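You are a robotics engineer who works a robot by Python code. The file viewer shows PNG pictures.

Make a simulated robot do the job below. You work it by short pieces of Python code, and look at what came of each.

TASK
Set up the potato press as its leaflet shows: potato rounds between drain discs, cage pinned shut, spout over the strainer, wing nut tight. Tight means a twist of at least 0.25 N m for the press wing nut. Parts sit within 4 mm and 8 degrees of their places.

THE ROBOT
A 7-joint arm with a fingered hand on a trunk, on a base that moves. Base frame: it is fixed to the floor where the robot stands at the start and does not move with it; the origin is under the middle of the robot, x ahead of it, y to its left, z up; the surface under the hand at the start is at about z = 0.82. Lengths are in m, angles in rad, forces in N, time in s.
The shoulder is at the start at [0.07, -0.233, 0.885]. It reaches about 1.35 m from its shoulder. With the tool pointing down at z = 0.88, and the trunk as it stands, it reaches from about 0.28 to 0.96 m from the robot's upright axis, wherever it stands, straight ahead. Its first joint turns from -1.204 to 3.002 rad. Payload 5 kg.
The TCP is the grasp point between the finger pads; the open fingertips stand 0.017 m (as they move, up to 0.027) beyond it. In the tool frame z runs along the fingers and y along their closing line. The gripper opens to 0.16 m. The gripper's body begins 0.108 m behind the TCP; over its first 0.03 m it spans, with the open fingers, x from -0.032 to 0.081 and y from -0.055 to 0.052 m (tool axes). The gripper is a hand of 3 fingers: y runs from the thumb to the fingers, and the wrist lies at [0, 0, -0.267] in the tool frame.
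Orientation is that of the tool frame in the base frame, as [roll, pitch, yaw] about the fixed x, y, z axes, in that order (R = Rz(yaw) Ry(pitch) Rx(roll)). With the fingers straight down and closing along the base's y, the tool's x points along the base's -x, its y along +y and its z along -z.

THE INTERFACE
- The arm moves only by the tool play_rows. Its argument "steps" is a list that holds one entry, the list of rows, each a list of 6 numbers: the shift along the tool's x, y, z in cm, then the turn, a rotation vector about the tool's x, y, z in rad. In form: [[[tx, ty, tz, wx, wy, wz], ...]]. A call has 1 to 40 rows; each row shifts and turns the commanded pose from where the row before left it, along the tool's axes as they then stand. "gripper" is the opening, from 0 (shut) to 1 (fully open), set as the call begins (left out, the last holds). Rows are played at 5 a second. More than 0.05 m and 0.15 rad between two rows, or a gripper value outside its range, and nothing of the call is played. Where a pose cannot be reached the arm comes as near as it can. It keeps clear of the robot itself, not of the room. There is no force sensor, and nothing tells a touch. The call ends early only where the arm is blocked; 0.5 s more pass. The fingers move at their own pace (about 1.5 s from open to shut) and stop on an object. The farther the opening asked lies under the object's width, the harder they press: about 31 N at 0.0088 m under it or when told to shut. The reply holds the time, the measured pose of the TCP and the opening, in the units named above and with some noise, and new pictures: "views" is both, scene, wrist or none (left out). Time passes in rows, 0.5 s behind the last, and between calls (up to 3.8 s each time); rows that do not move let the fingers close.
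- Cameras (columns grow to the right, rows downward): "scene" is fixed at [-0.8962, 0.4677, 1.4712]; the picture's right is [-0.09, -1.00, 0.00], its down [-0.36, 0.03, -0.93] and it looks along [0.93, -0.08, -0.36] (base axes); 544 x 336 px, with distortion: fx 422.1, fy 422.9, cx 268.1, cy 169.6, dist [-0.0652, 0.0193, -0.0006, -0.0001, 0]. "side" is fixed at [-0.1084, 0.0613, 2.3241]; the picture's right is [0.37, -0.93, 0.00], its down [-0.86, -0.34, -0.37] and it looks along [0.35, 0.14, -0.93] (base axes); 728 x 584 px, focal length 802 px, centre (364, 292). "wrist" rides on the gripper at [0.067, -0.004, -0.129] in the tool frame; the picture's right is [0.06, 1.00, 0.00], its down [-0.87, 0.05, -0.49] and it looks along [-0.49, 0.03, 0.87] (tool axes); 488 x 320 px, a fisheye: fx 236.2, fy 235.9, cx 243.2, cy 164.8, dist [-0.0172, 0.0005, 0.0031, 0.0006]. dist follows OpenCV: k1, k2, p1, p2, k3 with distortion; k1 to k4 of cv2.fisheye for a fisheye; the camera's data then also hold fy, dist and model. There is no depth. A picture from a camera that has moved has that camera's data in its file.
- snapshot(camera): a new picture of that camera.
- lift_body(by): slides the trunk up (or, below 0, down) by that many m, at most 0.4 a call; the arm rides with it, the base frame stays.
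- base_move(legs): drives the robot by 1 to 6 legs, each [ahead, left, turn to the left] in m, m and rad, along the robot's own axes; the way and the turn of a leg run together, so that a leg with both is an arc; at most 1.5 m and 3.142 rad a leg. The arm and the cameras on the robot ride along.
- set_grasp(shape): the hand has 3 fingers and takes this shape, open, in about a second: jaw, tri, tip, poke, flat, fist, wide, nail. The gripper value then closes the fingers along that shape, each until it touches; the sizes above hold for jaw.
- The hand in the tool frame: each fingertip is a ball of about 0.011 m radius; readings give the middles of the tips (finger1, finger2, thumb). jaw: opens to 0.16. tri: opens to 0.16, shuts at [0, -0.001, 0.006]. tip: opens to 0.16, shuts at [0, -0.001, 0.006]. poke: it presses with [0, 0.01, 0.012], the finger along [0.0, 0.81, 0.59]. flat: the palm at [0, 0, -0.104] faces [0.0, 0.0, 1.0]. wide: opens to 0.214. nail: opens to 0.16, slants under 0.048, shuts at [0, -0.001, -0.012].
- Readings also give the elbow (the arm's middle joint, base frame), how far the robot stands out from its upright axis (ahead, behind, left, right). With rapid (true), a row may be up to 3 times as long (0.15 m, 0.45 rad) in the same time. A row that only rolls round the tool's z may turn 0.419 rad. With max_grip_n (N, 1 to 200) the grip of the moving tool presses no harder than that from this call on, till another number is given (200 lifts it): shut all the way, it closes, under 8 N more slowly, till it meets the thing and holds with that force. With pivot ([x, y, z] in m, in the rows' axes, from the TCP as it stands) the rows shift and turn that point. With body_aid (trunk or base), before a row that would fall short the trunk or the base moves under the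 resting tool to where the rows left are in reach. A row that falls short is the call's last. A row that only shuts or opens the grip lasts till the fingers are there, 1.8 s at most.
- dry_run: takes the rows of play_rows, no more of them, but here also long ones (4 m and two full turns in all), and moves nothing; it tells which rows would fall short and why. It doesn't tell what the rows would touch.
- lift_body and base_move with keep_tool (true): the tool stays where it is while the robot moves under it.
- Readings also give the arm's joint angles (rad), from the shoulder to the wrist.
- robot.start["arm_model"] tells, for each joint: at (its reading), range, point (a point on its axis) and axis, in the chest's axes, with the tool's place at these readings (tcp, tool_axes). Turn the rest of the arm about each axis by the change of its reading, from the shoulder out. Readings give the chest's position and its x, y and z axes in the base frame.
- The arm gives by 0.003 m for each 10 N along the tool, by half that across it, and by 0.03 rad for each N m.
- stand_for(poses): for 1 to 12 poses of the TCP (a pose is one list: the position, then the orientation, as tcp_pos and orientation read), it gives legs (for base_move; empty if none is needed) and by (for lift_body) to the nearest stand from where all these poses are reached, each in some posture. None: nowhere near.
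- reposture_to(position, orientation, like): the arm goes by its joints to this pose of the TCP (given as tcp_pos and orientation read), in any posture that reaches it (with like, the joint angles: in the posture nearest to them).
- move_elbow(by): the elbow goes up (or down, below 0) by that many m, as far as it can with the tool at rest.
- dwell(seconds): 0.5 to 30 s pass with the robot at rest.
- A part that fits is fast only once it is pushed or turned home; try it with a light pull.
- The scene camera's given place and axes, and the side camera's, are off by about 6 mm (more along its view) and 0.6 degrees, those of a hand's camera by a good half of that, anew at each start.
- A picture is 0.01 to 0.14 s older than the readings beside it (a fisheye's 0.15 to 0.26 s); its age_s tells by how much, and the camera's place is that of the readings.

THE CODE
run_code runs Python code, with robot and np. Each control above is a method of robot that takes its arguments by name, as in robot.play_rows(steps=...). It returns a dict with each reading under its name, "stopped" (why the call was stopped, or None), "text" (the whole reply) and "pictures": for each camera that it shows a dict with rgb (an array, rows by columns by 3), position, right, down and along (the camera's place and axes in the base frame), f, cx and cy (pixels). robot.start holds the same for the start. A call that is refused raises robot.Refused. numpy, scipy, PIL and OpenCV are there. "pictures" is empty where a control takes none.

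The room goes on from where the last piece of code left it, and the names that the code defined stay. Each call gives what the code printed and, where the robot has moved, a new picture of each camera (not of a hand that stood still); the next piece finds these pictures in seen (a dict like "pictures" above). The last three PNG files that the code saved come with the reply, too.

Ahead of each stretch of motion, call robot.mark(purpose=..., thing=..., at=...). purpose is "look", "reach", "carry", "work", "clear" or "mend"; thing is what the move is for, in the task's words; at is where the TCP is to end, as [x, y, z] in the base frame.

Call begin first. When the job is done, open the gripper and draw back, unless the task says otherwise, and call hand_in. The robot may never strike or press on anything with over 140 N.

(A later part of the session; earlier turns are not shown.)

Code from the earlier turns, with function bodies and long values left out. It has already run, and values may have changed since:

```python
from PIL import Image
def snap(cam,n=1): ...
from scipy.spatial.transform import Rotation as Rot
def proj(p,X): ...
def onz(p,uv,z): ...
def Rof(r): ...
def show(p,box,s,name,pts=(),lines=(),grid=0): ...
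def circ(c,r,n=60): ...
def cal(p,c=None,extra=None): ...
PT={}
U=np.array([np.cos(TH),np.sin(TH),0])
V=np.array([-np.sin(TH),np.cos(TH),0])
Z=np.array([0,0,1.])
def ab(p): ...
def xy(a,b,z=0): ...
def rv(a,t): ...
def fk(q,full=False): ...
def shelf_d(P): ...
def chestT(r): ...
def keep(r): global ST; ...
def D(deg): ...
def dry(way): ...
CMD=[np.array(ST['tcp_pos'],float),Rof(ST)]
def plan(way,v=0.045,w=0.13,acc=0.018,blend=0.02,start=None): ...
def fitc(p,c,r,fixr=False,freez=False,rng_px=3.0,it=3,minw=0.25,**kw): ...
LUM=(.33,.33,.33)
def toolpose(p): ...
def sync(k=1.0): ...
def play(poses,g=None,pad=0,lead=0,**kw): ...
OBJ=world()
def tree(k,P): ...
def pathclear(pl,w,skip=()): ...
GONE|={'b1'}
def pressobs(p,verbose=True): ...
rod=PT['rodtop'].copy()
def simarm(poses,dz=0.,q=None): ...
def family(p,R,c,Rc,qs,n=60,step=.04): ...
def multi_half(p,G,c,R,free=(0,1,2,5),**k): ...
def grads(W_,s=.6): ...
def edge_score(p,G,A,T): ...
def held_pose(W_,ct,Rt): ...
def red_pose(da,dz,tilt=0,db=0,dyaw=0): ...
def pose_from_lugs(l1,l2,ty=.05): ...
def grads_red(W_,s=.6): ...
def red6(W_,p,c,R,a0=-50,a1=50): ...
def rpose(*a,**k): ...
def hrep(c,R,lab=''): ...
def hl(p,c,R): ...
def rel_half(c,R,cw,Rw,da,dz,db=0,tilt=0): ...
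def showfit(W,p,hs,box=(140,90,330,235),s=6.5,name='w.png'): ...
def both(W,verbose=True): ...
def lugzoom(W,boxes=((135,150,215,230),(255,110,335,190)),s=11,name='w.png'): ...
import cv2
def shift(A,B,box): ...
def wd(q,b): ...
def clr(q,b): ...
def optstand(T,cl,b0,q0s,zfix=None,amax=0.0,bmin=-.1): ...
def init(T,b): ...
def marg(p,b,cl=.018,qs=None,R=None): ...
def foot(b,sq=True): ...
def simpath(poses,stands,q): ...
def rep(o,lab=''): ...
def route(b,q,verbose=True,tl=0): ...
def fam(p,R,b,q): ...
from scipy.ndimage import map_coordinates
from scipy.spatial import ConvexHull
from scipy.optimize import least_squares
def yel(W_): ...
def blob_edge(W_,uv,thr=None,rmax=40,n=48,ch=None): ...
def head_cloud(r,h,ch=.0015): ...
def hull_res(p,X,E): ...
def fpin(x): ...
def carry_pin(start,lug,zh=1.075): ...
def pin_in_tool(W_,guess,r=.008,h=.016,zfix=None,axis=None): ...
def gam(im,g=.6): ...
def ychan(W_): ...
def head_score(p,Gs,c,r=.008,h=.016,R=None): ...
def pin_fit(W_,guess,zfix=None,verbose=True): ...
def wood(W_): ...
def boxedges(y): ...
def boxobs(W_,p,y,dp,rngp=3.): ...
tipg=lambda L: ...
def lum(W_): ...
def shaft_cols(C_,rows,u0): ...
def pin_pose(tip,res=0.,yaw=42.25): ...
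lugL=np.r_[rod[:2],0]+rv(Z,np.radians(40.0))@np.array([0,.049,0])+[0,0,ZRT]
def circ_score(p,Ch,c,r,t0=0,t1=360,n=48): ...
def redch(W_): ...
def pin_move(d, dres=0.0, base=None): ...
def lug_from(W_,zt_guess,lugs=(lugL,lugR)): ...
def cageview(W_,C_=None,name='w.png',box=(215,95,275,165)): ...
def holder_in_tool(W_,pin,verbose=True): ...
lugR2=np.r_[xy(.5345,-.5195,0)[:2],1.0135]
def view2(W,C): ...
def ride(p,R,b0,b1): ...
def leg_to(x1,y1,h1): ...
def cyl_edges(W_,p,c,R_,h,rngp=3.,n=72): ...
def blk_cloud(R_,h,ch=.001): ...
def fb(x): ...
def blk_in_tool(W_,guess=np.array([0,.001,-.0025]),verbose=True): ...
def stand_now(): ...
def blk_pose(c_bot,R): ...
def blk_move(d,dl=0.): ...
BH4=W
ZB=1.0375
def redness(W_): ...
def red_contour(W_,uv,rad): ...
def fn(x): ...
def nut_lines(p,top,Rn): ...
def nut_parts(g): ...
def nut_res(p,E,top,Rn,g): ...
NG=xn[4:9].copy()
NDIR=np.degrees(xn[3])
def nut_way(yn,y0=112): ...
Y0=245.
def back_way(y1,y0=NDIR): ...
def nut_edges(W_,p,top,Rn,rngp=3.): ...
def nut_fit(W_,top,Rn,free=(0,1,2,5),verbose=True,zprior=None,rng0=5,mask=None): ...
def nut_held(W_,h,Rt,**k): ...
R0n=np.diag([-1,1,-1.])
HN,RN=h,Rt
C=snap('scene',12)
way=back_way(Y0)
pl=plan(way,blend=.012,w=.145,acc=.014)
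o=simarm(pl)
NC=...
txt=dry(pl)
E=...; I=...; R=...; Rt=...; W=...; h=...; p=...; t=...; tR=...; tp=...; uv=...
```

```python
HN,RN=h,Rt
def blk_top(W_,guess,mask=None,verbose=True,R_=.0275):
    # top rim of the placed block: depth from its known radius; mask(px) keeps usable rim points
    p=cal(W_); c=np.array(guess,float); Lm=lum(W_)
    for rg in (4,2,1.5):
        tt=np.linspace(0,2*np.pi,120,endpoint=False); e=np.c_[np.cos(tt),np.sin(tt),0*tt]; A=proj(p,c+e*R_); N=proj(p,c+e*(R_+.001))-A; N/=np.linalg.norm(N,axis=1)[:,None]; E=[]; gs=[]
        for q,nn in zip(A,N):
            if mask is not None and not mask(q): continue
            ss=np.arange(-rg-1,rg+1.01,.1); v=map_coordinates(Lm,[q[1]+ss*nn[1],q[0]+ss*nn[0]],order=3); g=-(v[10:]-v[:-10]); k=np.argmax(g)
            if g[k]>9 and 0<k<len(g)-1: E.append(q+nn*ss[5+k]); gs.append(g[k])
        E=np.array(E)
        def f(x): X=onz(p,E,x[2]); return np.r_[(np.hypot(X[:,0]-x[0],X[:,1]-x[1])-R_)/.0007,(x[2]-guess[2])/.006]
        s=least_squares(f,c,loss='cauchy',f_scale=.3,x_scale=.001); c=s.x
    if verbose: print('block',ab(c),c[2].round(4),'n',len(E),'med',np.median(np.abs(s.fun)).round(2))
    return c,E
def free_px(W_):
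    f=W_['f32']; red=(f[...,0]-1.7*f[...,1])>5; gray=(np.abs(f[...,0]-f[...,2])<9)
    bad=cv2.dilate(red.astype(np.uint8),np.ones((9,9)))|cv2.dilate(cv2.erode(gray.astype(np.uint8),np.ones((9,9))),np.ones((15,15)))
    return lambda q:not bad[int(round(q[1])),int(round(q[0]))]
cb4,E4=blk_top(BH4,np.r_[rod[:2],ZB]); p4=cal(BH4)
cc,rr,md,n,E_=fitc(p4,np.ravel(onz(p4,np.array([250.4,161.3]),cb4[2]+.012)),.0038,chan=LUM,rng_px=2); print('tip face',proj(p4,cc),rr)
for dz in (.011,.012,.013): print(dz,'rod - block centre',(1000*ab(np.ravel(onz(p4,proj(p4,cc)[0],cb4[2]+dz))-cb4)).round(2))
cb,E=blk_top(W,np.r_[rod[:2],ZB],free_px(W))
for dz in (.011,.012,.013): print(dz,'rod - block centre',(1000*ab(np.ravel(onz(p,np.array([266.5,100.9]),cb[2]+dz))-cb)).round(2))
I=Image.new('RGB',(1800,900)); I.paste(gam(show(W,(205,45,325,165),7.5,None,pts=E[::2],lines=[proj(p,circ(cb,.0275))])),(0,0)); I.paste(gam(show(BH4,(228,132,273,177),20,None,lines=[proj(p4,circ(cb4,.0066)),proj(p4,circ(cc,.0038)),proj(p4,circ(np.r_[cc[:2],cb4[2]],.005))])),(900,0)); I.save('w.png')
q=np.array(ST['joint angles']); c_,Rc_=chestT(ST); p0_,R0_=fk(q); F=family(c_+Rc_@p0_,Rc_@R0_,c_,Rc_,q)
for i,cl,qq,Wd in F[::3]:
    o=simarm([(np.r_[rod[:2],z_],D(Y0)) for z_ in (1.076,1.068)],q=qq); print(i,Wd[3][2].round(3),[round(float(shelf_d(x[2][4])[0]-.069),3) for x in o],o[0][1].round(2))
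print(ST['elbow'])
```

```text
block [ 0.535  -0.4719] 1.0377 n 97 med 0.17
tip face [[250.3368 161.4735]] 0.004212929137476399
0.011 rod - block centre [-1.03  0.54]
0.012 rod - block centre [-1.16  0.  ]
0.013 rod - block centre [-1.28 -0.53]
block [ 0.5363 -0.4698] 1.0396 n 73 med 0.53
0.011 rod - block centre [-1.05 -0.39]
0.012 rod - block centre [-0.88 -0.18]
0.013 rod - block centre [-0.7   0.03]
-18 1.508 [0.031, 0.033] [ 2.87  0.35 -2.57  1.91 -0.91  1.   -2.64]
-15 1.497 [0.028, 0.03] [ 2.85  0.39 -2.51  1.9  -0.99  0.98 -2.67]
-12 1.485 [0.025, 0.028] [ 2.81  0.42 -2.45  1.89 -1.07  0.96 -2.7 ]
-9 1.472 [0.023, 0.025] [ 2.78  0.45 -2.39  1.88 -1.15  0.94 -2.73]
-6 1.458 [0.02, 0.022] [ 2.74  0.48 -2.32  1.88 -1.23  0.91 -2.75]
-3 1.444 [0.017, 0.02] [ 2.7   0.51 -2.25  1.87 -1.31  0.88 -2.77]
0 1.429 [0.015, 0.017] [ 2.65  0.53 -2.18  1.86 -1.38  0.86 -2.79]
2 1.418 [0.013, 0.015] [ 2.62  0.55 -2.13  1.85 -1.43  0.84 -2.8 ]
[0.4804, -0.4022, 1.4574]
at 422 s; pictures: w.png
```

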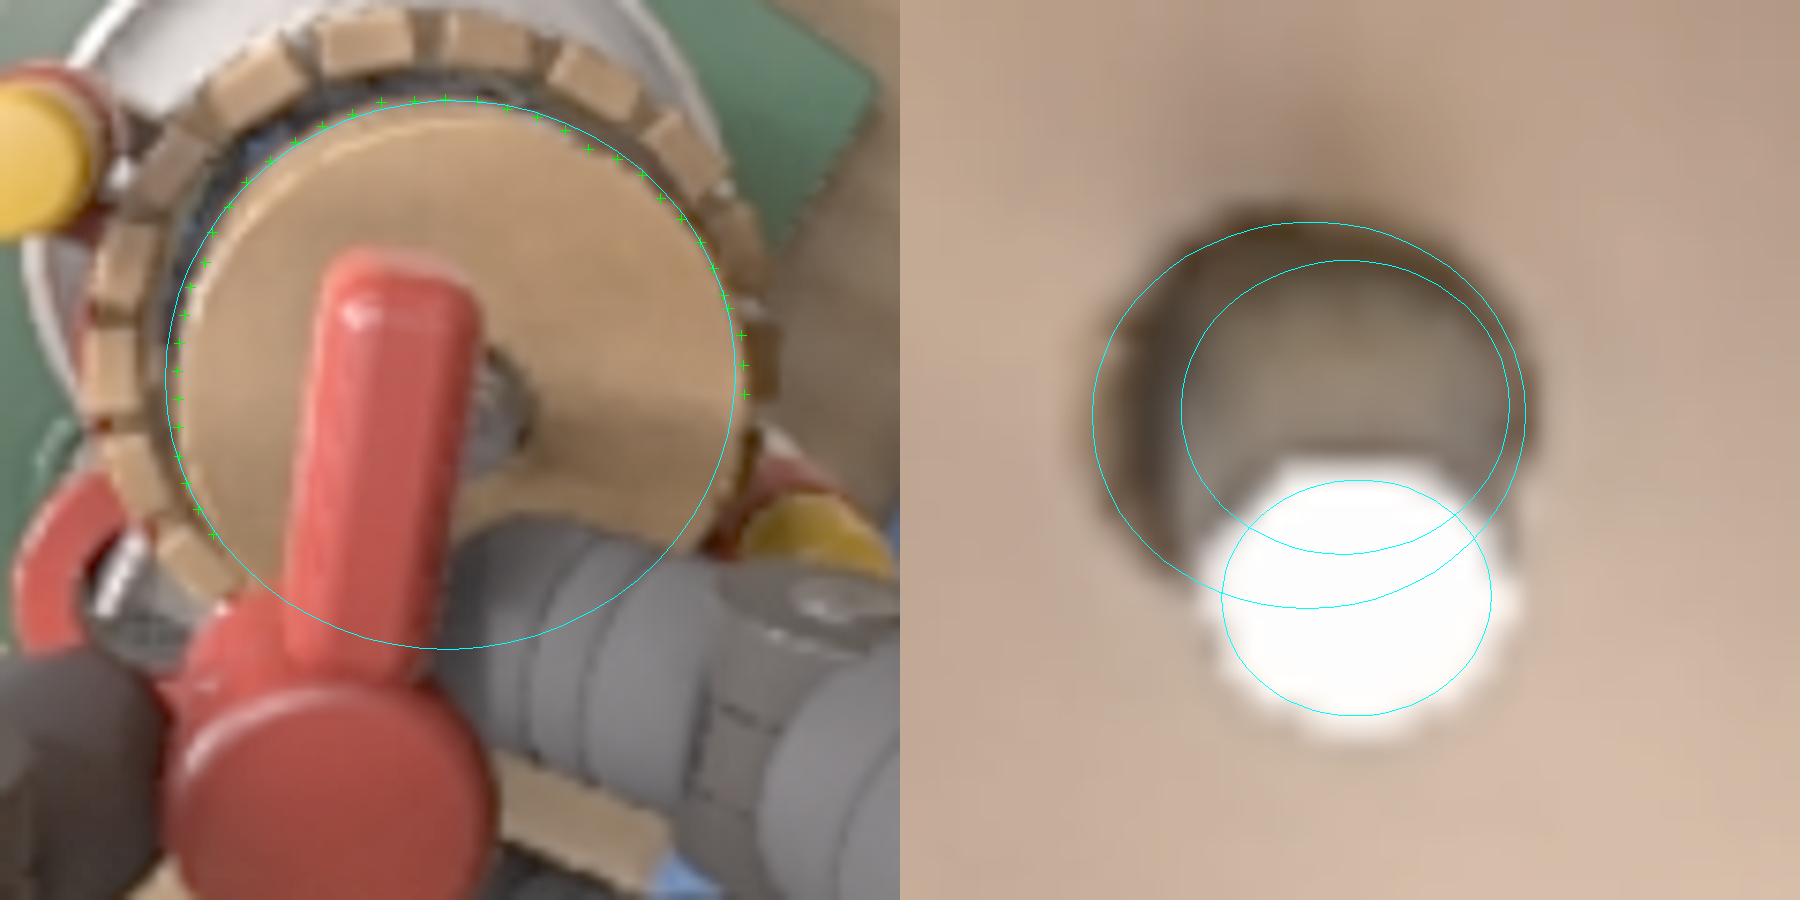

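```python
def blk_sil(W_,guess,mask=None,verbose=True,zs=.004):
    p=cal(W_); c=np.array(guess,float); Lm=lum(W_); cl=blk_cloud(.0278,.0295)
    for rg in (4,2,1.5):
        P=proj(p,c+cl); H=ConvexHull(P); Q=P[np.r_[H.vertices,H.vertices[0]]]
        s=np.r_[0,np.cumsum(np.linalg.norm(np.diff(Q,axis=0),axis=1))]; tt=np.linspace(0,s[-1],140,endpoint=False); g_=lambda u:np.c_[np.interp(u%s[-1],s,Q[:,0]),np.interp(u%s[-1],s,Q[:,1])]
        A=g_(tt); T=g_(tt+2)-g_(tt-2); N=np.c_[T[:,1],-T[:,0]]; N/=np.linalg.norm(N,axis=1)[:,None]; N*=np.sign(((A-A.mean(0))*N).sum(1))[:,None]; E=[]
        for q,nn in zip(A,N):
            if mask is not None and not mask(q): continue
            ss=np.arange(-rg-1,rg+1.01,.1); v=map_coordinates(Lm,[q[1]+ss*nn[1],q[0]+ss*nn[0]],order=3); g=-(v[10:]-v[:-10]); k=np.argmax(g)
            if g[k]>7 and 0<k<len(g)-1: E.append(q+nn*ss[5+k])
        E=np.array(E)
        s=least_squares(lambda x:np.r_[hull_res(p,x+cl,E),(x[2]-guess[2])/zs*.5],c,loss='cauchy',f_scale=.4,x_scale=.001); c=s.x
    if verbose: print('block',ab(c),c[2].round(4),'n',len(E),'med',np.median(np.abs(s.fun)).round(2))
    return c,E,Q
c4,E4,Q4=blk_sil(BH4,np.r_[rod[:2],ZB]); cb,E,Q=blk_sil(W,np.r_[rod[:2],ZB],free_px(W))
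pl4=pin_fit(BH4,lugL,zfix=1.0135+c4[2]-ZB)[0]; pr4=pin_fit(BH4,lugR2,zfix=1.0135+c4[2]-ZB)[0]; pl0=pin_fit(W,lugL,zfix=1.0135+cb[2]-ZB)[0]
print('pinL-block',(1000*ab(pl4-c4)).round(1),(1000*ab(pl0-cb)).round(1),'pinR-block',(1000*ab(pr4-c4)).round(1))
tipw=np.ravel(onz(p,np.array([266.5,100.9]),cb[2]+.012)); print('rod-block',(1000*ab(tipw-cb)).round(2))
o_=pressobs(p)
gam(show(W,(205,45,325,165),7.5,None,pts=E[::2],lines=[Q])).save('w.png')
bot=tp+tR@(HN+[0,0,NG[1]]); print('nut bottom - tip',(1000*np.r_[ab(bot-tipw),bot[2]-tipw[2]]).round(1))
```

```text
block [ 0.5352 -0.4711] 1.0372 n 103 med 0.32
block [ 0.5351 -0.4717] 1.0393 n 86 med 0.2
head base [0.6807 0.0467 1.0132] ab [ 0.5352 -0.4231] in tool [-44.6  18.6  25.5] score 0.149
head base [ 0.7454 -0.0271  1.0132] ab [ 0.5336 -0.5212] in tool [ 48.  -13.9  25.4] score 0.143
head base [0.6792 0.0476 1.0153] ab [ 0.5347 -0.4214] in tool [ 46.5 -32.4  62.2] score 0.167
pinL-block [ 0. 48.] [-0.3 50.3] pinR-block [ -1.6 -50.1]
rod-block [0.35 1.63]
pan [0.712  0.0115 0.9246] 0.2 32
str [ 0.6499 -0.0425  0.893 ] 0.21 25
nut bottom - tip [-28.9  -0.6   4.9]
at 422 s; pictures: w.png
```

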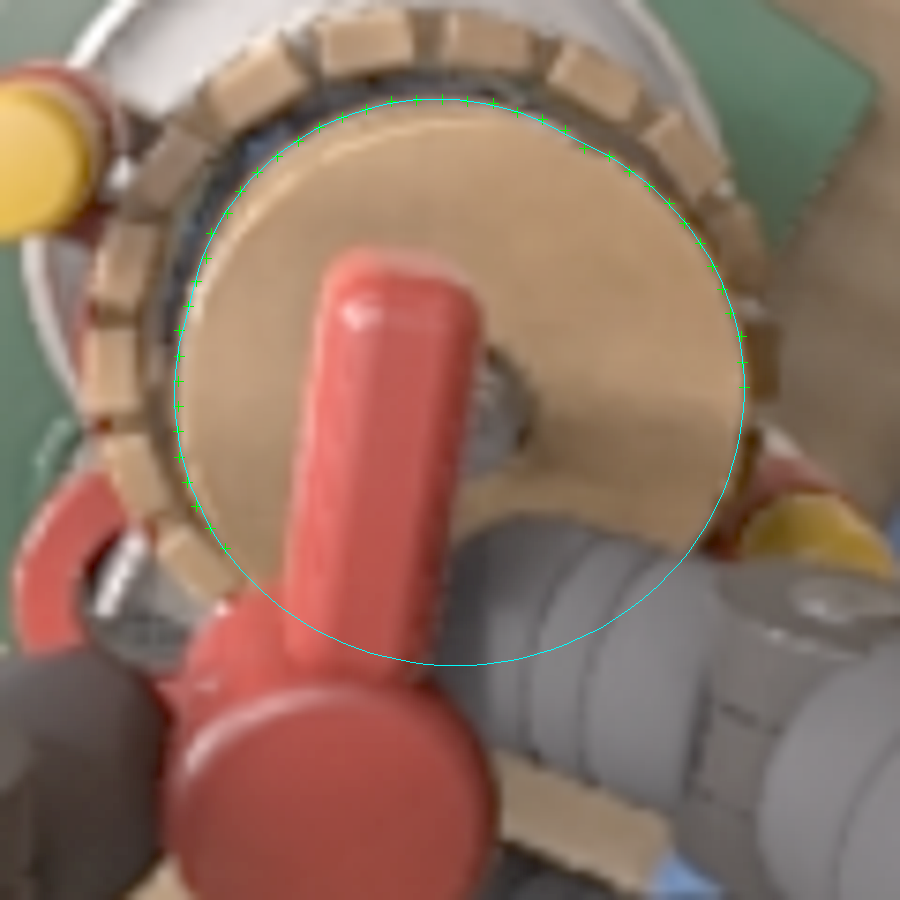

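```python
tip0=np.ravel(onz(p,np.array([266.5,100.9]),1.0508)); REF=dict(tip=tip0,pin=pl0,blk=cb,pan=fitc(p,PT['panP'],.0558,fixr=True,chan=LUM,rng_px=4)[0])
d=tip0-bot; d[2]=-.002
Rv=Rot.from_matrix([tR,Rof(ST)]).mean().as_matrix(); tiltfix=Rot.from_rotvec(np.cross(Rv[:,2],[0,0,-1.])*.6).as_matrix(); print('lean',Rv[:2,2])
def nut_move(d,dR=np.eye(3),base=None):
    p0,R0=CMD if base is None else base; m=HN+[0,0,NG[1]]; t=p0+R0@m+d; R=dR@R0; return t-R@m,R
pl=plan([nut_move(d,tiltfix)],v=.02,acc=.009); o=simarm(pl); print(np.round([x[0] for x in o],3))
r=play(pl,pad=2)
def nut_state(W_,show_=True):
    h,Rt,t,R,p,E=nut_held(W_,HN,RN,rng0=3); tp,tR=toolpose(p); bot=tp+tR@(h+Rt@[0,0,-NG[1]])
    cb,E2,Q=blk_sil(W_,np.r_[rod[:2],ZB+.001],free_px(W_)); pn=pin_fit(W_,lugL,zfix=REF['pin'][2])[0]
    print('bottom-tip: reading',(1000*np.r_[ab(bot-REF['tip']),bot[2]-REF['tip'][2]]).round(1),'pin',(1000*ab(bot-REF['tip']-(pn-REF['pin']))).round(1),'block',(1000*np.r_[ab(bot-REF['tip']-(cb-REF['blk'])),(bot-REF['tip']-(cb-REF['blk']))[2]]).round(1))
    if show_:
        C=snap('scene',12); uv=proj(cal(C),np.r_[rod[:2],1.05])[0].astype(int)
        I=Image.new('RGB',(1800,900)); I.paste(gam(show(W_,(170,55,330,215),5.6,None,lines=[Q],pts=E2[::3])),(0,0)); I.paste(gam(show(C,(uv[0]-18,uv[1]-18,uv[0]+18,uv[1]+18),25,None),.8),(900,0)); I.save('w.png')
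    return h,Rt,bot,cb,pn
W=snap('wrist',10); NH1=W; h,Rt,bot,cb1,pn1=nut_state(W)
```

```text
lean [ 0.0036 -0.0046]
[0.033 0.026 0.023]
t 422.7 tcp [0.7083, 0.0109, 1.077] ab [ 0.5316 -0.4682] yaw -114.8 lean [0.0007 0.003 ] w 0.0175 stopped None q [2.726, 0.501, -2.281, 1.89, -1.262, 0.897, -2.745] shelf 0.021 chest tilt [0.0044, -0.0022]
   rows 5 err mm (a,b,z) [ 0.8 -0.6  3. ] rot mrad [-1.8 -2.3  3.5]
top [0.711  0.0099 1.0769] ab [ 0.533  -0.4707] dir 61.57 | in tool [ 0.6  2.1 -1.4] yaw 3.58 axis [0.0003 0.0001] med 0.2 98
block [ 0.5358 -0.4732] 1.0384 n 39 med 0.15
head base [0.6809 0.0473 1.0153] ab [ 0.5358 -0.4228] in tool [ 21.6 -40.8  60.4] score 0.138
bottom-tip: reading [-2.3 -0.4  2.4] pin [-3.3  1. ] block [-3.   1.   3.4]
at 423 s; pictures: scene, wrist, side, w.png
```

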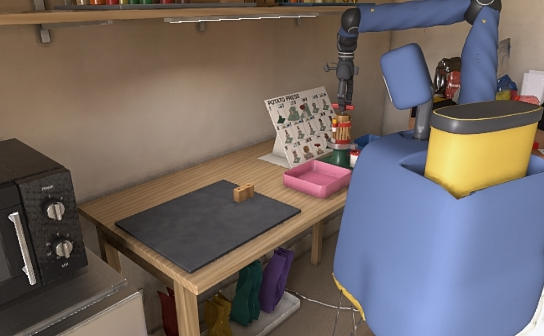

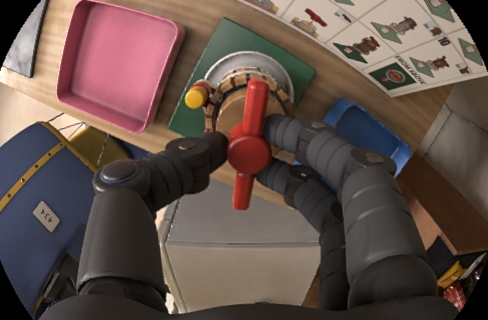

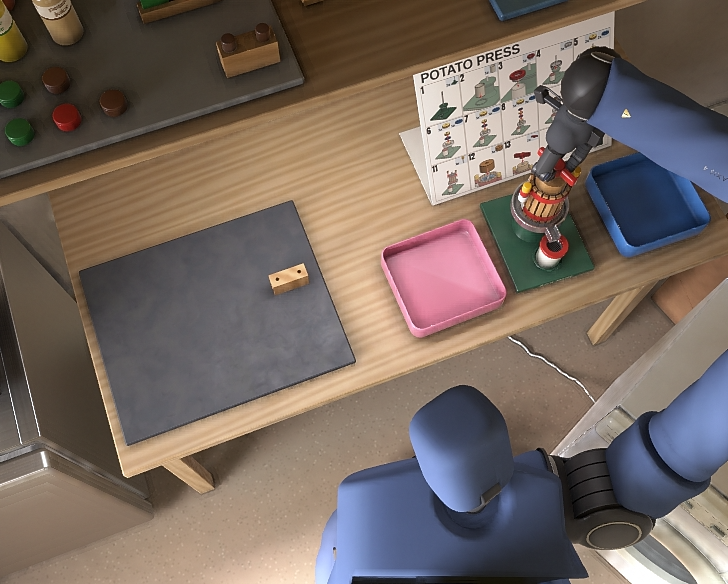

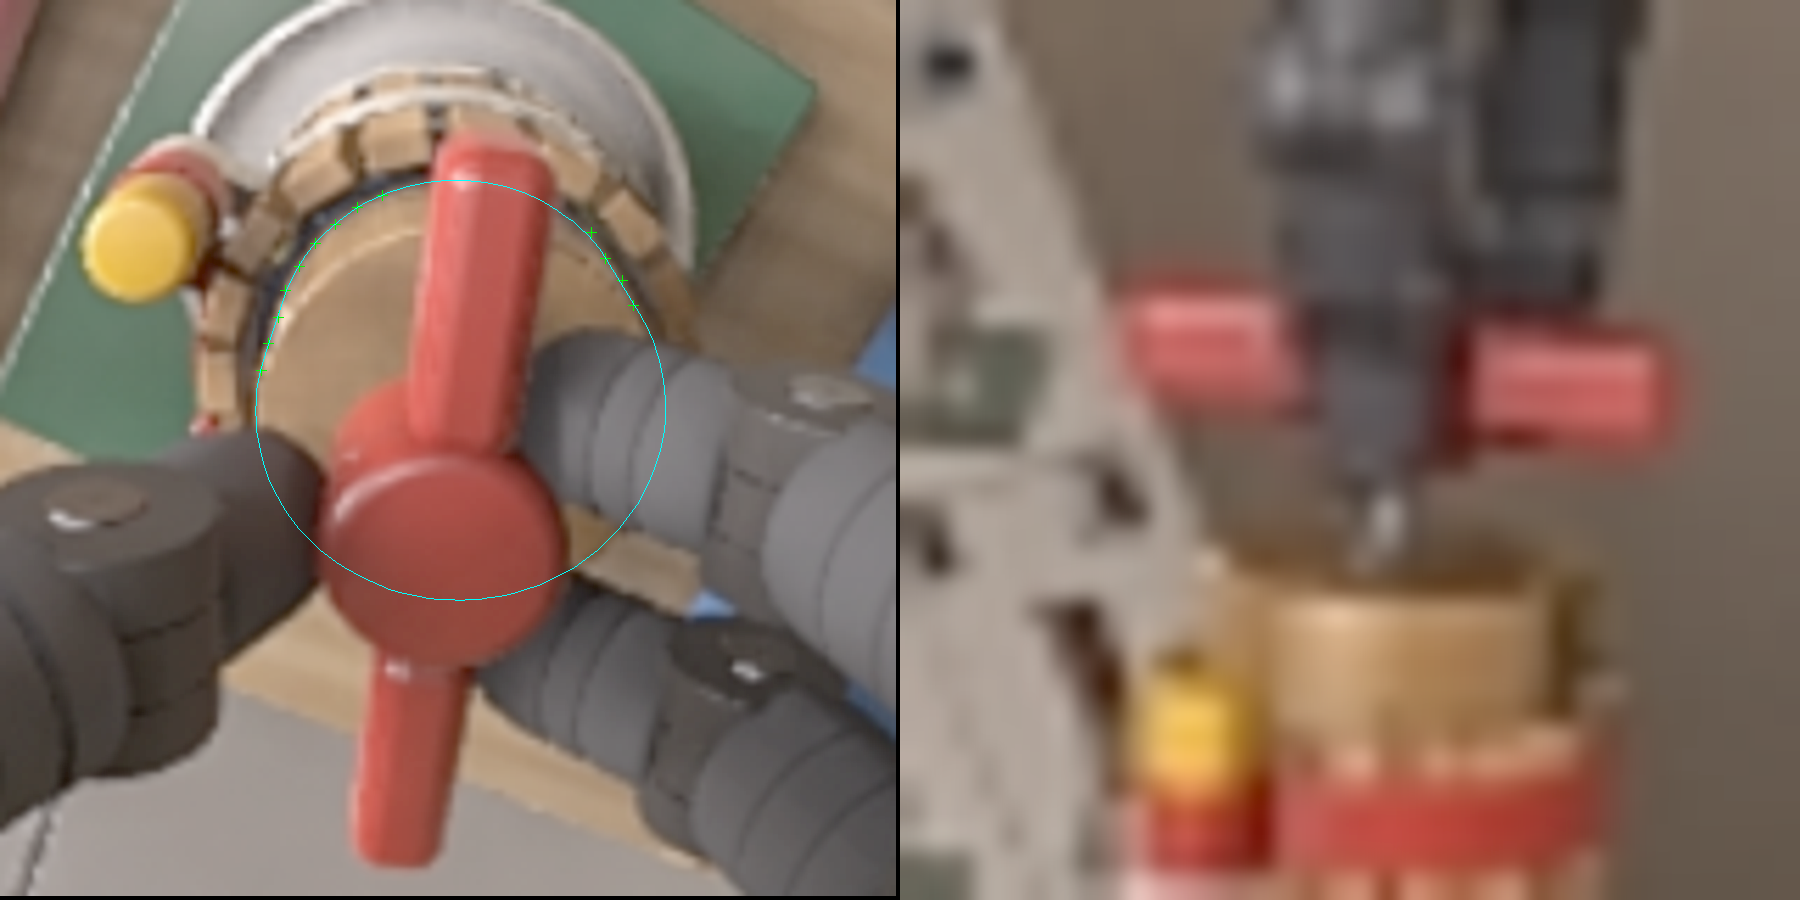

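```python
d=.0024*U-.0011*V
r=play([nut_move(d-Z*.0005),nut_move(d-Z*.0025)],pad=2)
W=snap('wrist',10); NH2=W; h,Rt,bot,cb2,pn2=nut_state(W)
```

```text
t 423.6 tcp [0.7106, 0.0137, 1.0725] ab [ 0.5352 -0.4676] yaw -114.8 lean [0.0007 0.003 ] w 0.0176 stopped None q [2.719, 0.501, -2.281, 1.888, -1.26, 0.892, -2.744] shelf 0.023 chest tilt [0.0044, -0.002]
   rows 4 err mm (a,b,z) [2.  1.1 1. ] rot mrad [-1.8 -2.3  3.5]
top [0.7137 0.0128 1.0762] ab [ 0.5369 -0.4704] dir 61.4 | in tool [ 0.9  2.1 -1.8] yaw 3.81 axis [0.0003 0.0001] med 0.16 102
block [ 0.5368 -0.472 ] 1.0386 n 41 med 0.14
head base [0.6806 0.0486 1.0153] ab [ 0.5365 -0.4216] in tool [ 19.5 -43.   59.1] score 0.131
bottom-tip: reading [ 1.6 -0.2  1.7] pin [-0.1  0. ] block [-0.2  0.1  2.4]
at 424 s; pictures: scene, wrist, side, w.png
```

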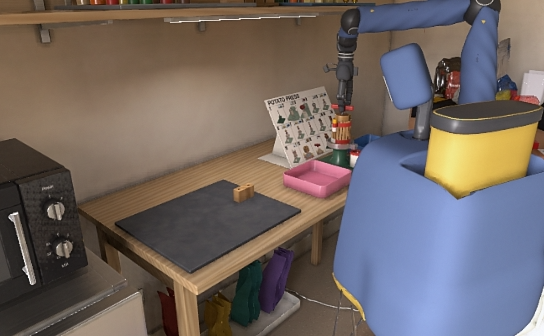

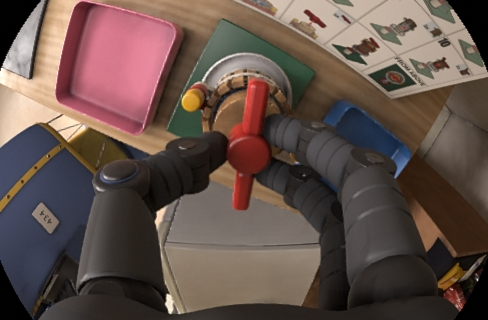

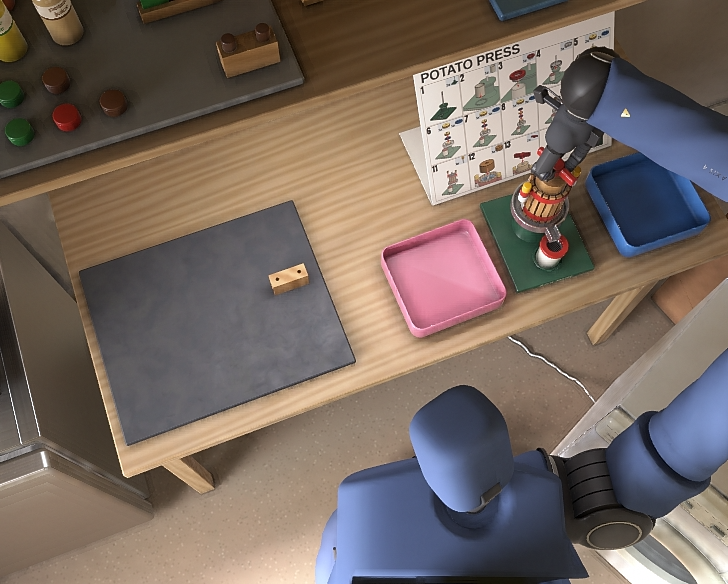

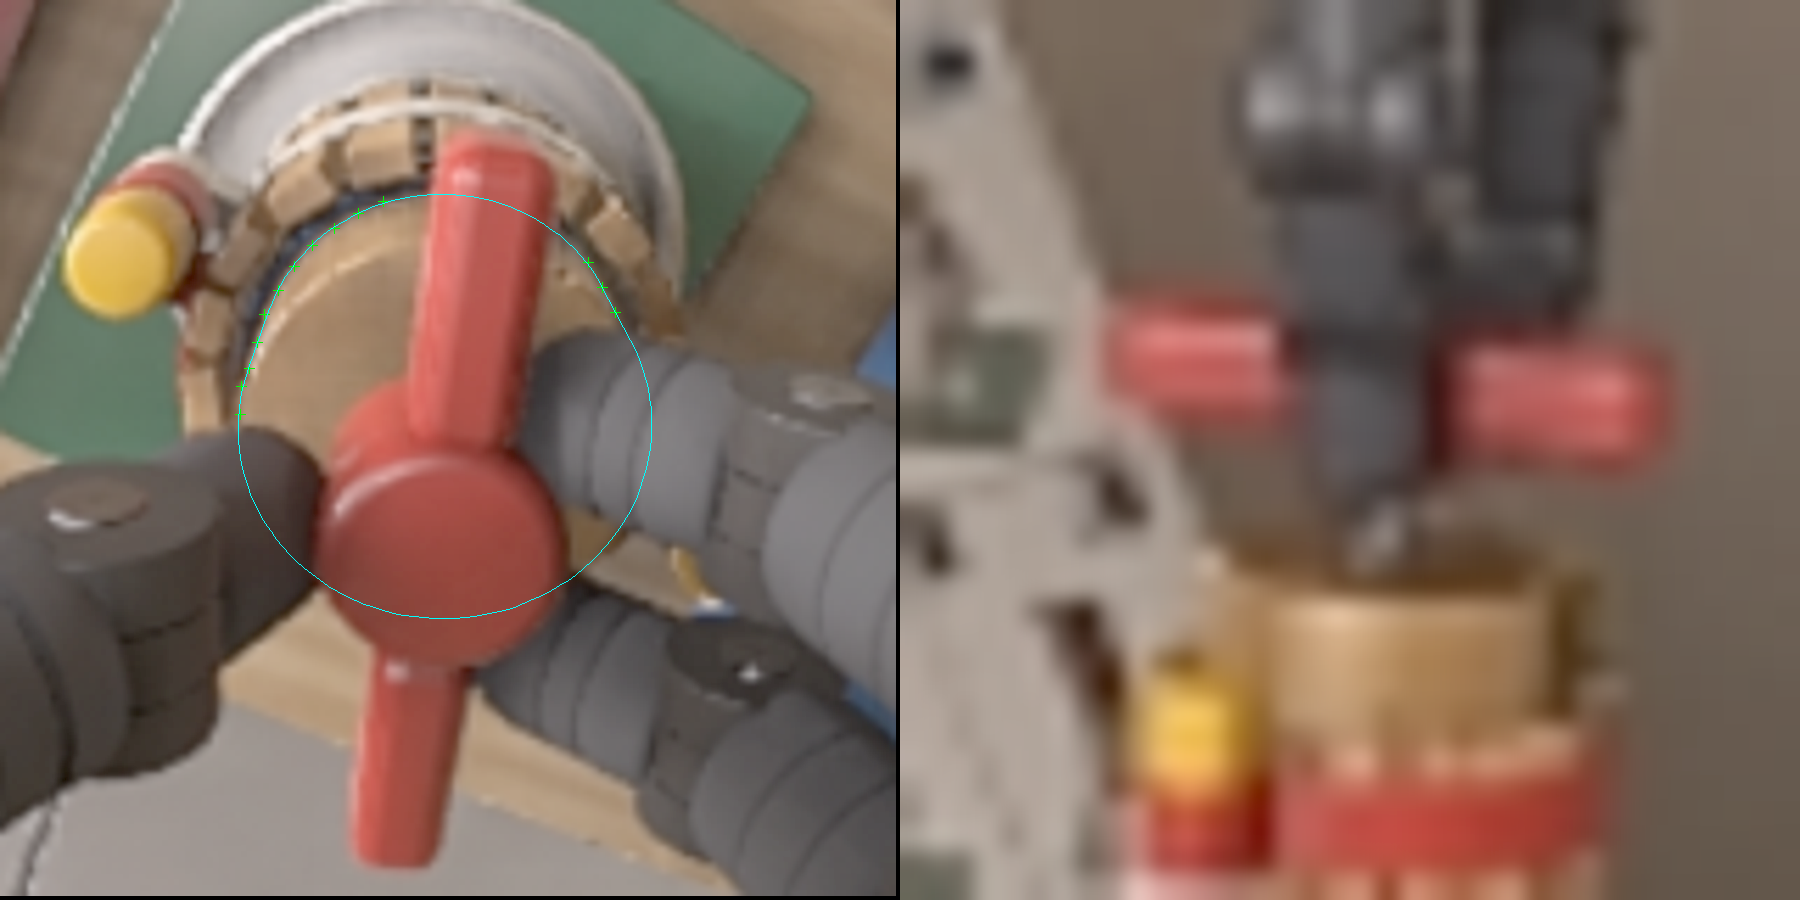

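```python
import inspect
W=snap('wrist',6)
o=nut_state(W)
print({k:v for k,v in ST.items() if k not in('pictures','text')})
```

```text
top [0.7137 0.0128 1.0762] ab [ 0.5369 -0.4704] dir 61.41 | in tool [ 0.9  2.  -1.8] yaw 3.8 axis [0.0003 0.0001] med 0.18 100
block [ 0.5368 -0.472 ] 1.0385 n 41 med 0.16
head base [0.6806 0.0486 1.0153] ab [ 0.5364 -0.4216] in tool [ 19.4 -43.   59.1] score 0.131
bottom-tip: reading [ 1.6 -0.2  1.7] pin [-0.1  0.1] block [-0.1  0.1  2.6]
{'stopped': None, 'clock': 423.6, 'tcp_pos': [0.7106, 0.0137, 1.0725], 'orientation': [-3.141, -0.003, 1.138], 'width': 0.0176, 'shape': 'jaw', 'fingertips': [[0.0149, 0.0194, 0.0056], [-0.0146, 0.0177, 0.0063], [-0.0001, -0.0217, 0.0048]], 'joint angles': [2.719, 0.501, -2.281, 1.888, -1.26, 0.892, -2.744], 'elbow': [0.4921, -0.3847, 1.4555], "joints allow a turn about the tool's z of": [5.76, -0.349], 'trunk travel left (down, up)': [-0.391, 0.549], 'robot x, y, heading': [0.0405, -0.0412, 0.368], 'stands out': [0.715, 0.28, 0.28, 0.578], 'chest position': [0.0436, -0.0464, 0.9997], 'chest axes': [[0.933, 0.3598, -0.0034], [-0.3598, 0.933, 0.0034], [0.0044, -0.002, 1.0]]}
at 424 s; pictures: w.png
```

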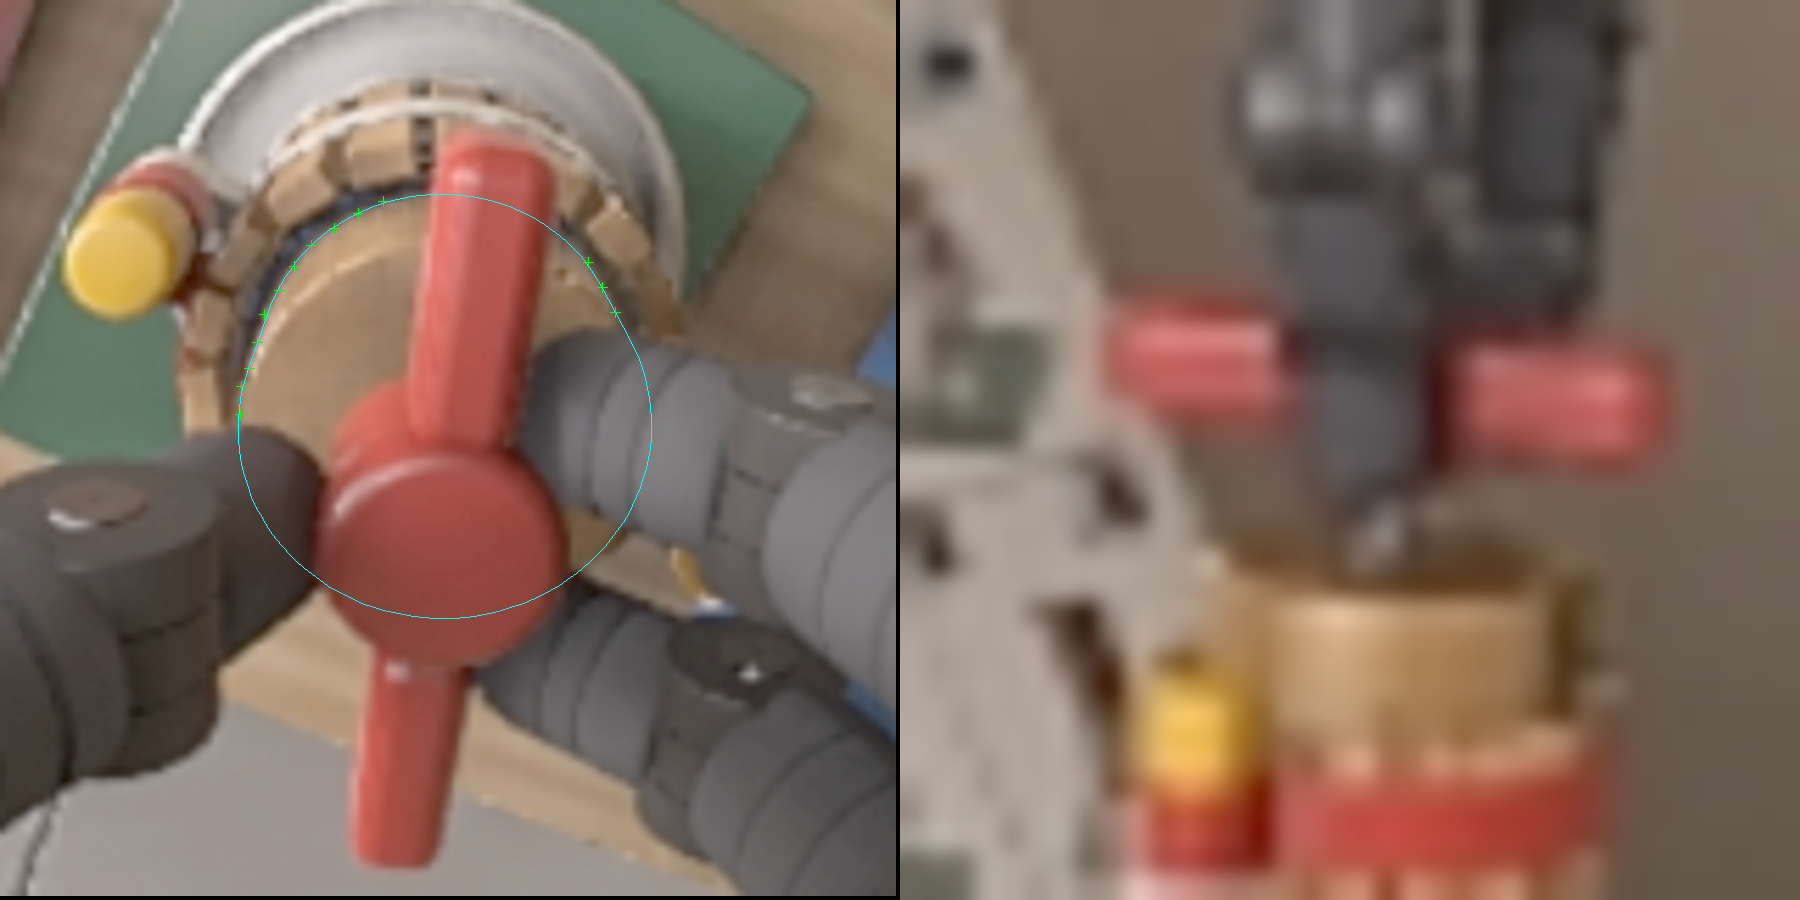

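```python
robot.mark(purpose='carry',thing='wing nut',at=[0.7102,0.0125,1.0665])
W0=W
P=[nut_move(np.array([0,0,-z])) for z in (0.0025,0.005)]
r=play(P,pad=2)
W1=snap('wrist',6); o=nut_state(W1)
print(r['fingertips'])
```

```text
t 424.5 tcp [0.7118, 0.0124, 1.0694] ab [ 0.5352 -0.4694] yaw -114.8 lean [0.0007 0.003 ] w 0.0175 stopped None q [2.714, 0.501, -2.281, 1.89, -1.255, 0.885, -2.74] shelf 0.024 chest tilt [0.0043, -0.002]
   rows 4 err mm (a,b,z) [ 2.  -0.7  2.9] rot mrad [-1.8 -2.3  3.5]
top [0.7149 0.0138 1.0734] ab [ 0.5385 -0.4705] dir 61.41 | in tool [ 0.9  2.  -2.3] yaw 3.68 axis [0.0003 0.0001] med 0.23 108
block [ 0.5369 -0.4724] 1.0381 n 40 med 0.11
head base [0.6812 0.0487 1.0153] ab [ 0.5369 -0.422 ] in tool [ 18.1 -43.3  55.9] score 0.136
bottom-tip: reading [ 3.2 -0.3 -1.1] pin [1.  0.3] block [1.4 0.4 0.1]
[[0.0149, 0.0194, 0.0056], [-0.0146, 0.0177, 0.0063], [-0.0001, -0.0217, 0.0048]]
at 425 s; pictures: scene, wrist, side, w.png
```

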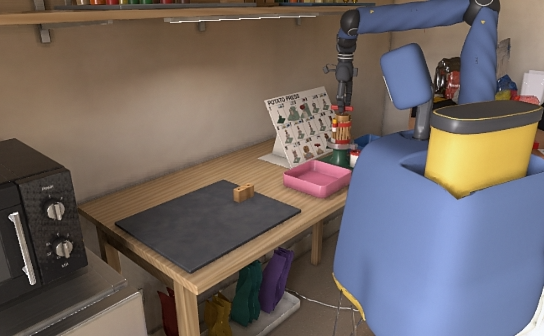

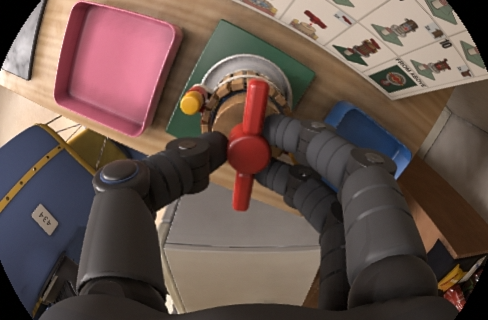

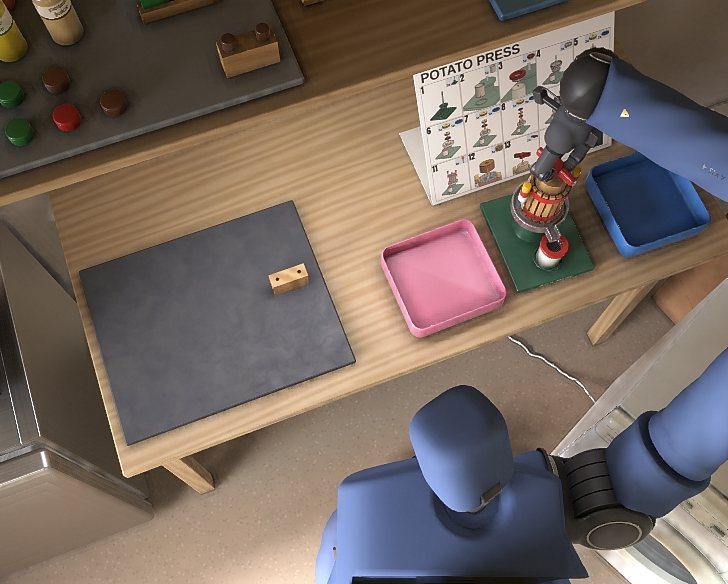

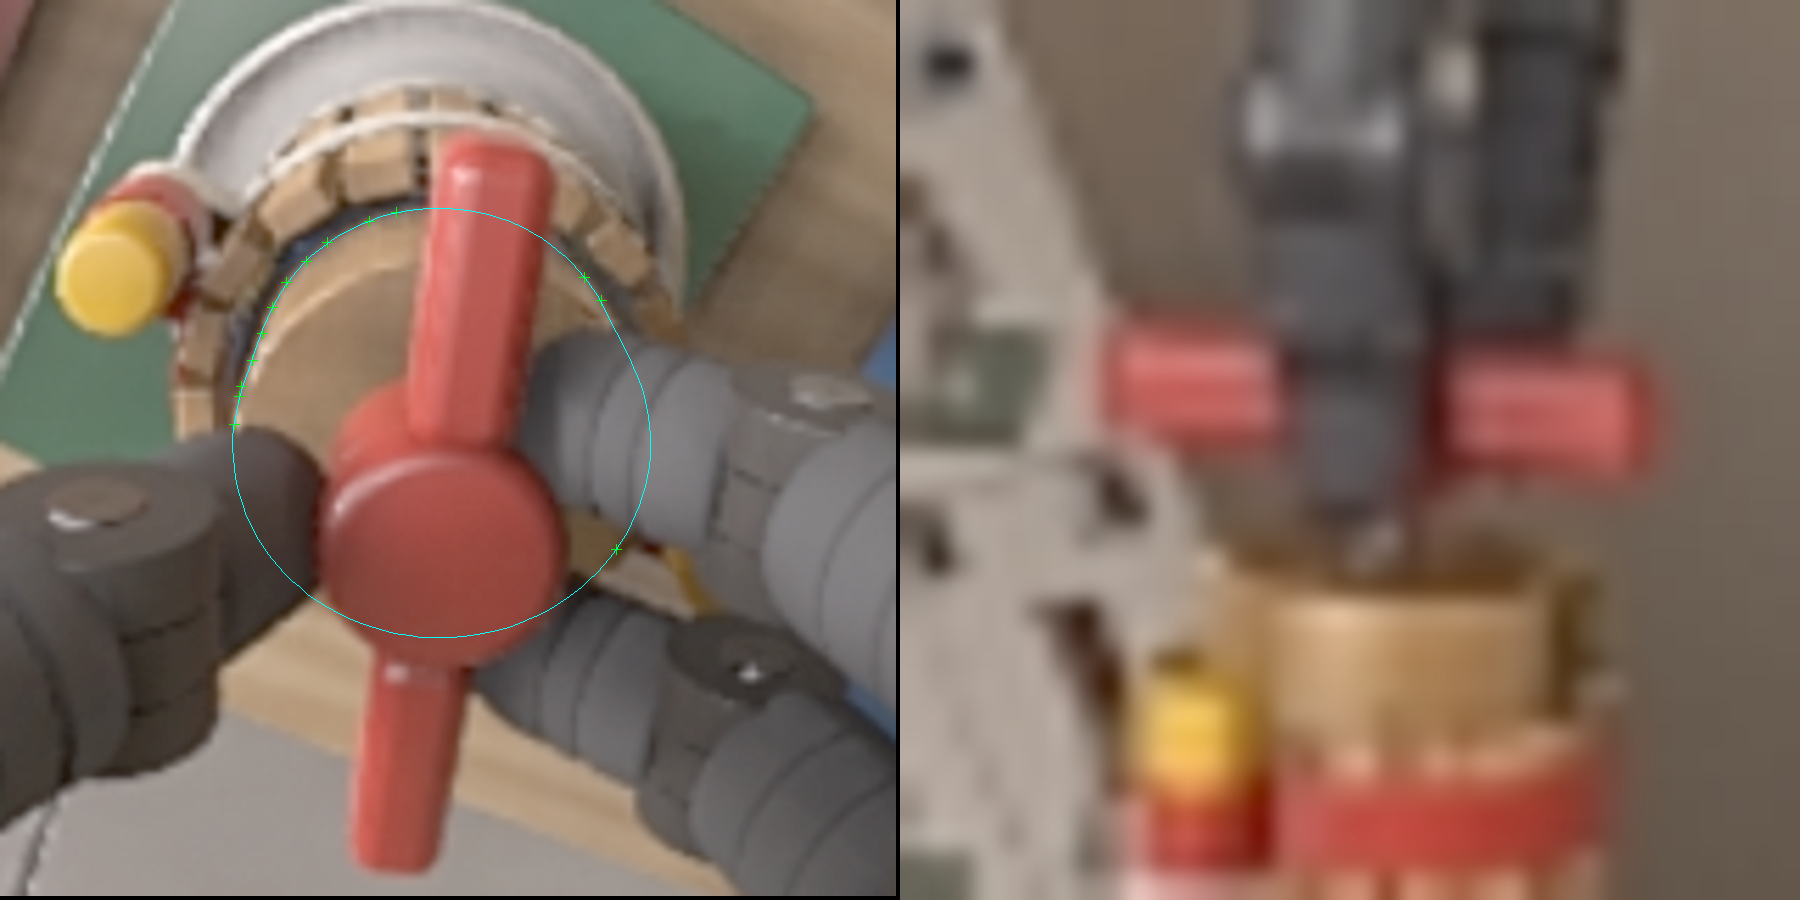

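```python
def turn_poses(ang,dz,step=0.14,base=None,ramp=(0.4,0.75),d=np.zeros(3)):
    # clockwise seen from above by ang (rad, + = tighten)
    n=1
    while True:
        st=np.ones(n)
        for i,k in enumerate(ramp):
            if i<n: st[i]=min(st[i],k); st[n-1-i]=min(st[n-1-i],k)
        if st.sum()*step>=abs(ang): break
        n+=1
    s=np.cumsum(st)/st.sum()
    return [nut_move(np.array([0,0,dz*x])+d*x,rv(Z,-ang*x),base) for x in s]
P=turn_poses(np.radians(320),-0.004)
print(len(P)); 
o=simarm(P); print([round(x[0],3) for x in o][::4], o[-1][1].round(2))
print(OBJ.keys())
```

```text
42
[np.float64(0.025), np.float64(0.023), np.float64(0.02), np.float64(0.017), np.float64(0.015), np.float64(0.014), np.float64(0.014), np.float64(0.015), np.float64(0.016), np.float64(0.017), np.float64(0.018)] [ 2.57  0.58 -2.07  1.88 -1.47  0.8   2.8 ]
dict_keys(['b1', 'b2', 'b3', 'b4', 'b5', 'y1', 'y2', 'y3', 'y4', 'str', 'str2', 'pan', 'block', 'white', 'red', 'holder', 'pin1', 'pin2', 'nut', 'rod', 'panP', 'strP', 'leaf', 'leafbase', 'pink', 'stack', 'whiteP', 'redP', 'pinL', 'pinR', 'blockP', 'nutP'])
at 425 s; pictures: none, as the robot has not moved
```

```python
print(GONE)
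print(pathclear(P,0.018,skip=('nut','nutP','rod'))[::3])
print(pathclear(P,0.018,skip=('nut','nutP','rod','blockP'))[::3])
print(pathclear(P,0.05,skip=('nut','nutP','rod','blockP','pinL','pinR','redP','whiteP','stack','panP'))[::3])
print(dry(P[:40]))
```

```text
{'nutP', 'b2', 'red', 'block', 'y3', 'b5', 'y4', 'pin1', 'white', 'nut', 'b4', 'b1', 'b3', 'pin2', 'y2', 'pan', 'y1', 'str'}
[(0.0109, 'blockP'), (0.0107, 'blockP'), (0.0103, 'blockP'), (0.01, 'blockP'), (0.0097, 'blockP'), (0.0094, 'blockP'), (0.0091, 'blockP'), (0.0088, 'blockP'), (0.0085, 'blockP'), (0.0083, 'blockP'), (0.008, 'blockP'), (0.0077, 'blockP'), (0.0073, 'blockP'), (0.007, 'blockP')]
[(0.026, 'pinR'), (0.0252, 'pinL'), (0.0258, 'pinL'), (0.025, 'pinR'), (0.0268, 'pinR'), (0.0283, 'pinL'), (0.0235, 'pinL'), (0.0224, 'pinL'), (0.024, 'pinL'), (0.0241, 'pinR'), (0.0223, 'pinL'), (0.0227, 'pinL'), (0.0265, 'pinL'), (0.0253, 'pinR')]
[(0.1571, 'str2'), (0.1552, 'strP'), (0.1518, 'strP'), (0.1499, 'strP'), (0.1495, 'strP'), (0.1495, 'strP'), (0.149, 'strP'), (0.1493, 'strP'), (0.1511, 'str2'), (0.1545, 'str2'), (0.1527, 'strP'), (0.1496, 'strP'), (0.1482, 'strP'), (0.1479, 'strP')]
every row is in reach
at 425 s; pictures: scene, wrist, side
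```

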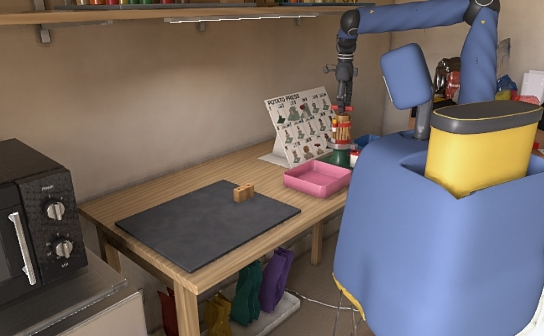

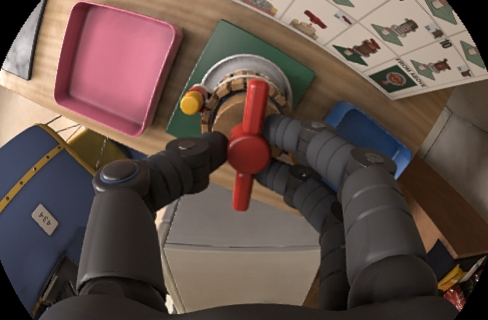

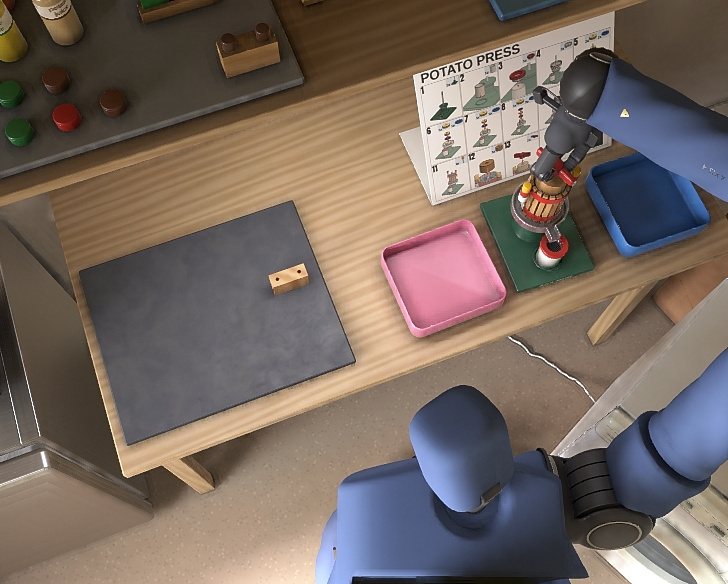

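```python
P=turn_poses(np.radians(120),-0.0008)
robot.mark(purpose='work',thing='wing nut',at=[float(x) for x in P[-1][0].round(4)])
r=play(P,pad=2); TURN=120
W2=snap('wrist',6)
h,Rt,t,R,p,E=nut_held(W2,HN,RN,rng0=3)
print(r['fingertips'])
def view2(W_,name='w.png',box=(150,45,350,245),lines=(),pts=()):
    C=snap('scene',12); uv=proj(cal(C),np.r_[rod[:2],1.05])[0].astype(int)
    I=Image.new('RGB',(1800,900)); I.paste(gam(show(W_,box,900/(box[2]-box[0]),None,lines=lines,pts=pts)),(0,0)); I.paste(gam(show(C,(uv[0]-18,uv[1]-18,uv[0]+18,uv[1]+18),25,None),.8),(900,0)); I.save(name); return C
cb,E2,Q=blk_sil(W2,np.r_[rod[:2],ZB+.001],free_px(W2))
C2=view2(W2,lines=[Q])
print('nut top - block',(1000*np.r_[ab(t-cb),(t-cb)[2]]).round(1))
```

```text
t 428.5 tcp [0.7138, 0.0146, 1.0664] ab [ 0.5382 -0.4691] yaw 125.17 lean [ 0.0078 -0.0031] w 0.0169 stopped None q [2.663, 0.527, -2.206, 1.885, -1.337, 0.848, -0.663] shelf 0.018 chest tilt [0.0046, -0.002]
   rows 19 err mm (a,b,z) [1.  0.2 0.7] rot mrad [-5.5 -0.8  2.9]
top [0.7145 0.0093 1.0734] ab [ 0.5351 -0.4735] dir 117.55 | in tool [ 4.4  2.8 -7. ] yaw 7.61 axis [ 0.0001 -0.0002] med 0.35 83
[[0.0144, 0.0199, 0.0067], [-0.0147, 0.0167, 0.0058], [0.0001, -0.0195, 0.0057]]
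block [ 0.5366 -0.4721] 1.0293 n 27 med 0.26
nut top - block [-1.5 -1.4 44.1]
at 428 s; pictures: scene, wrist, side, w.png
```

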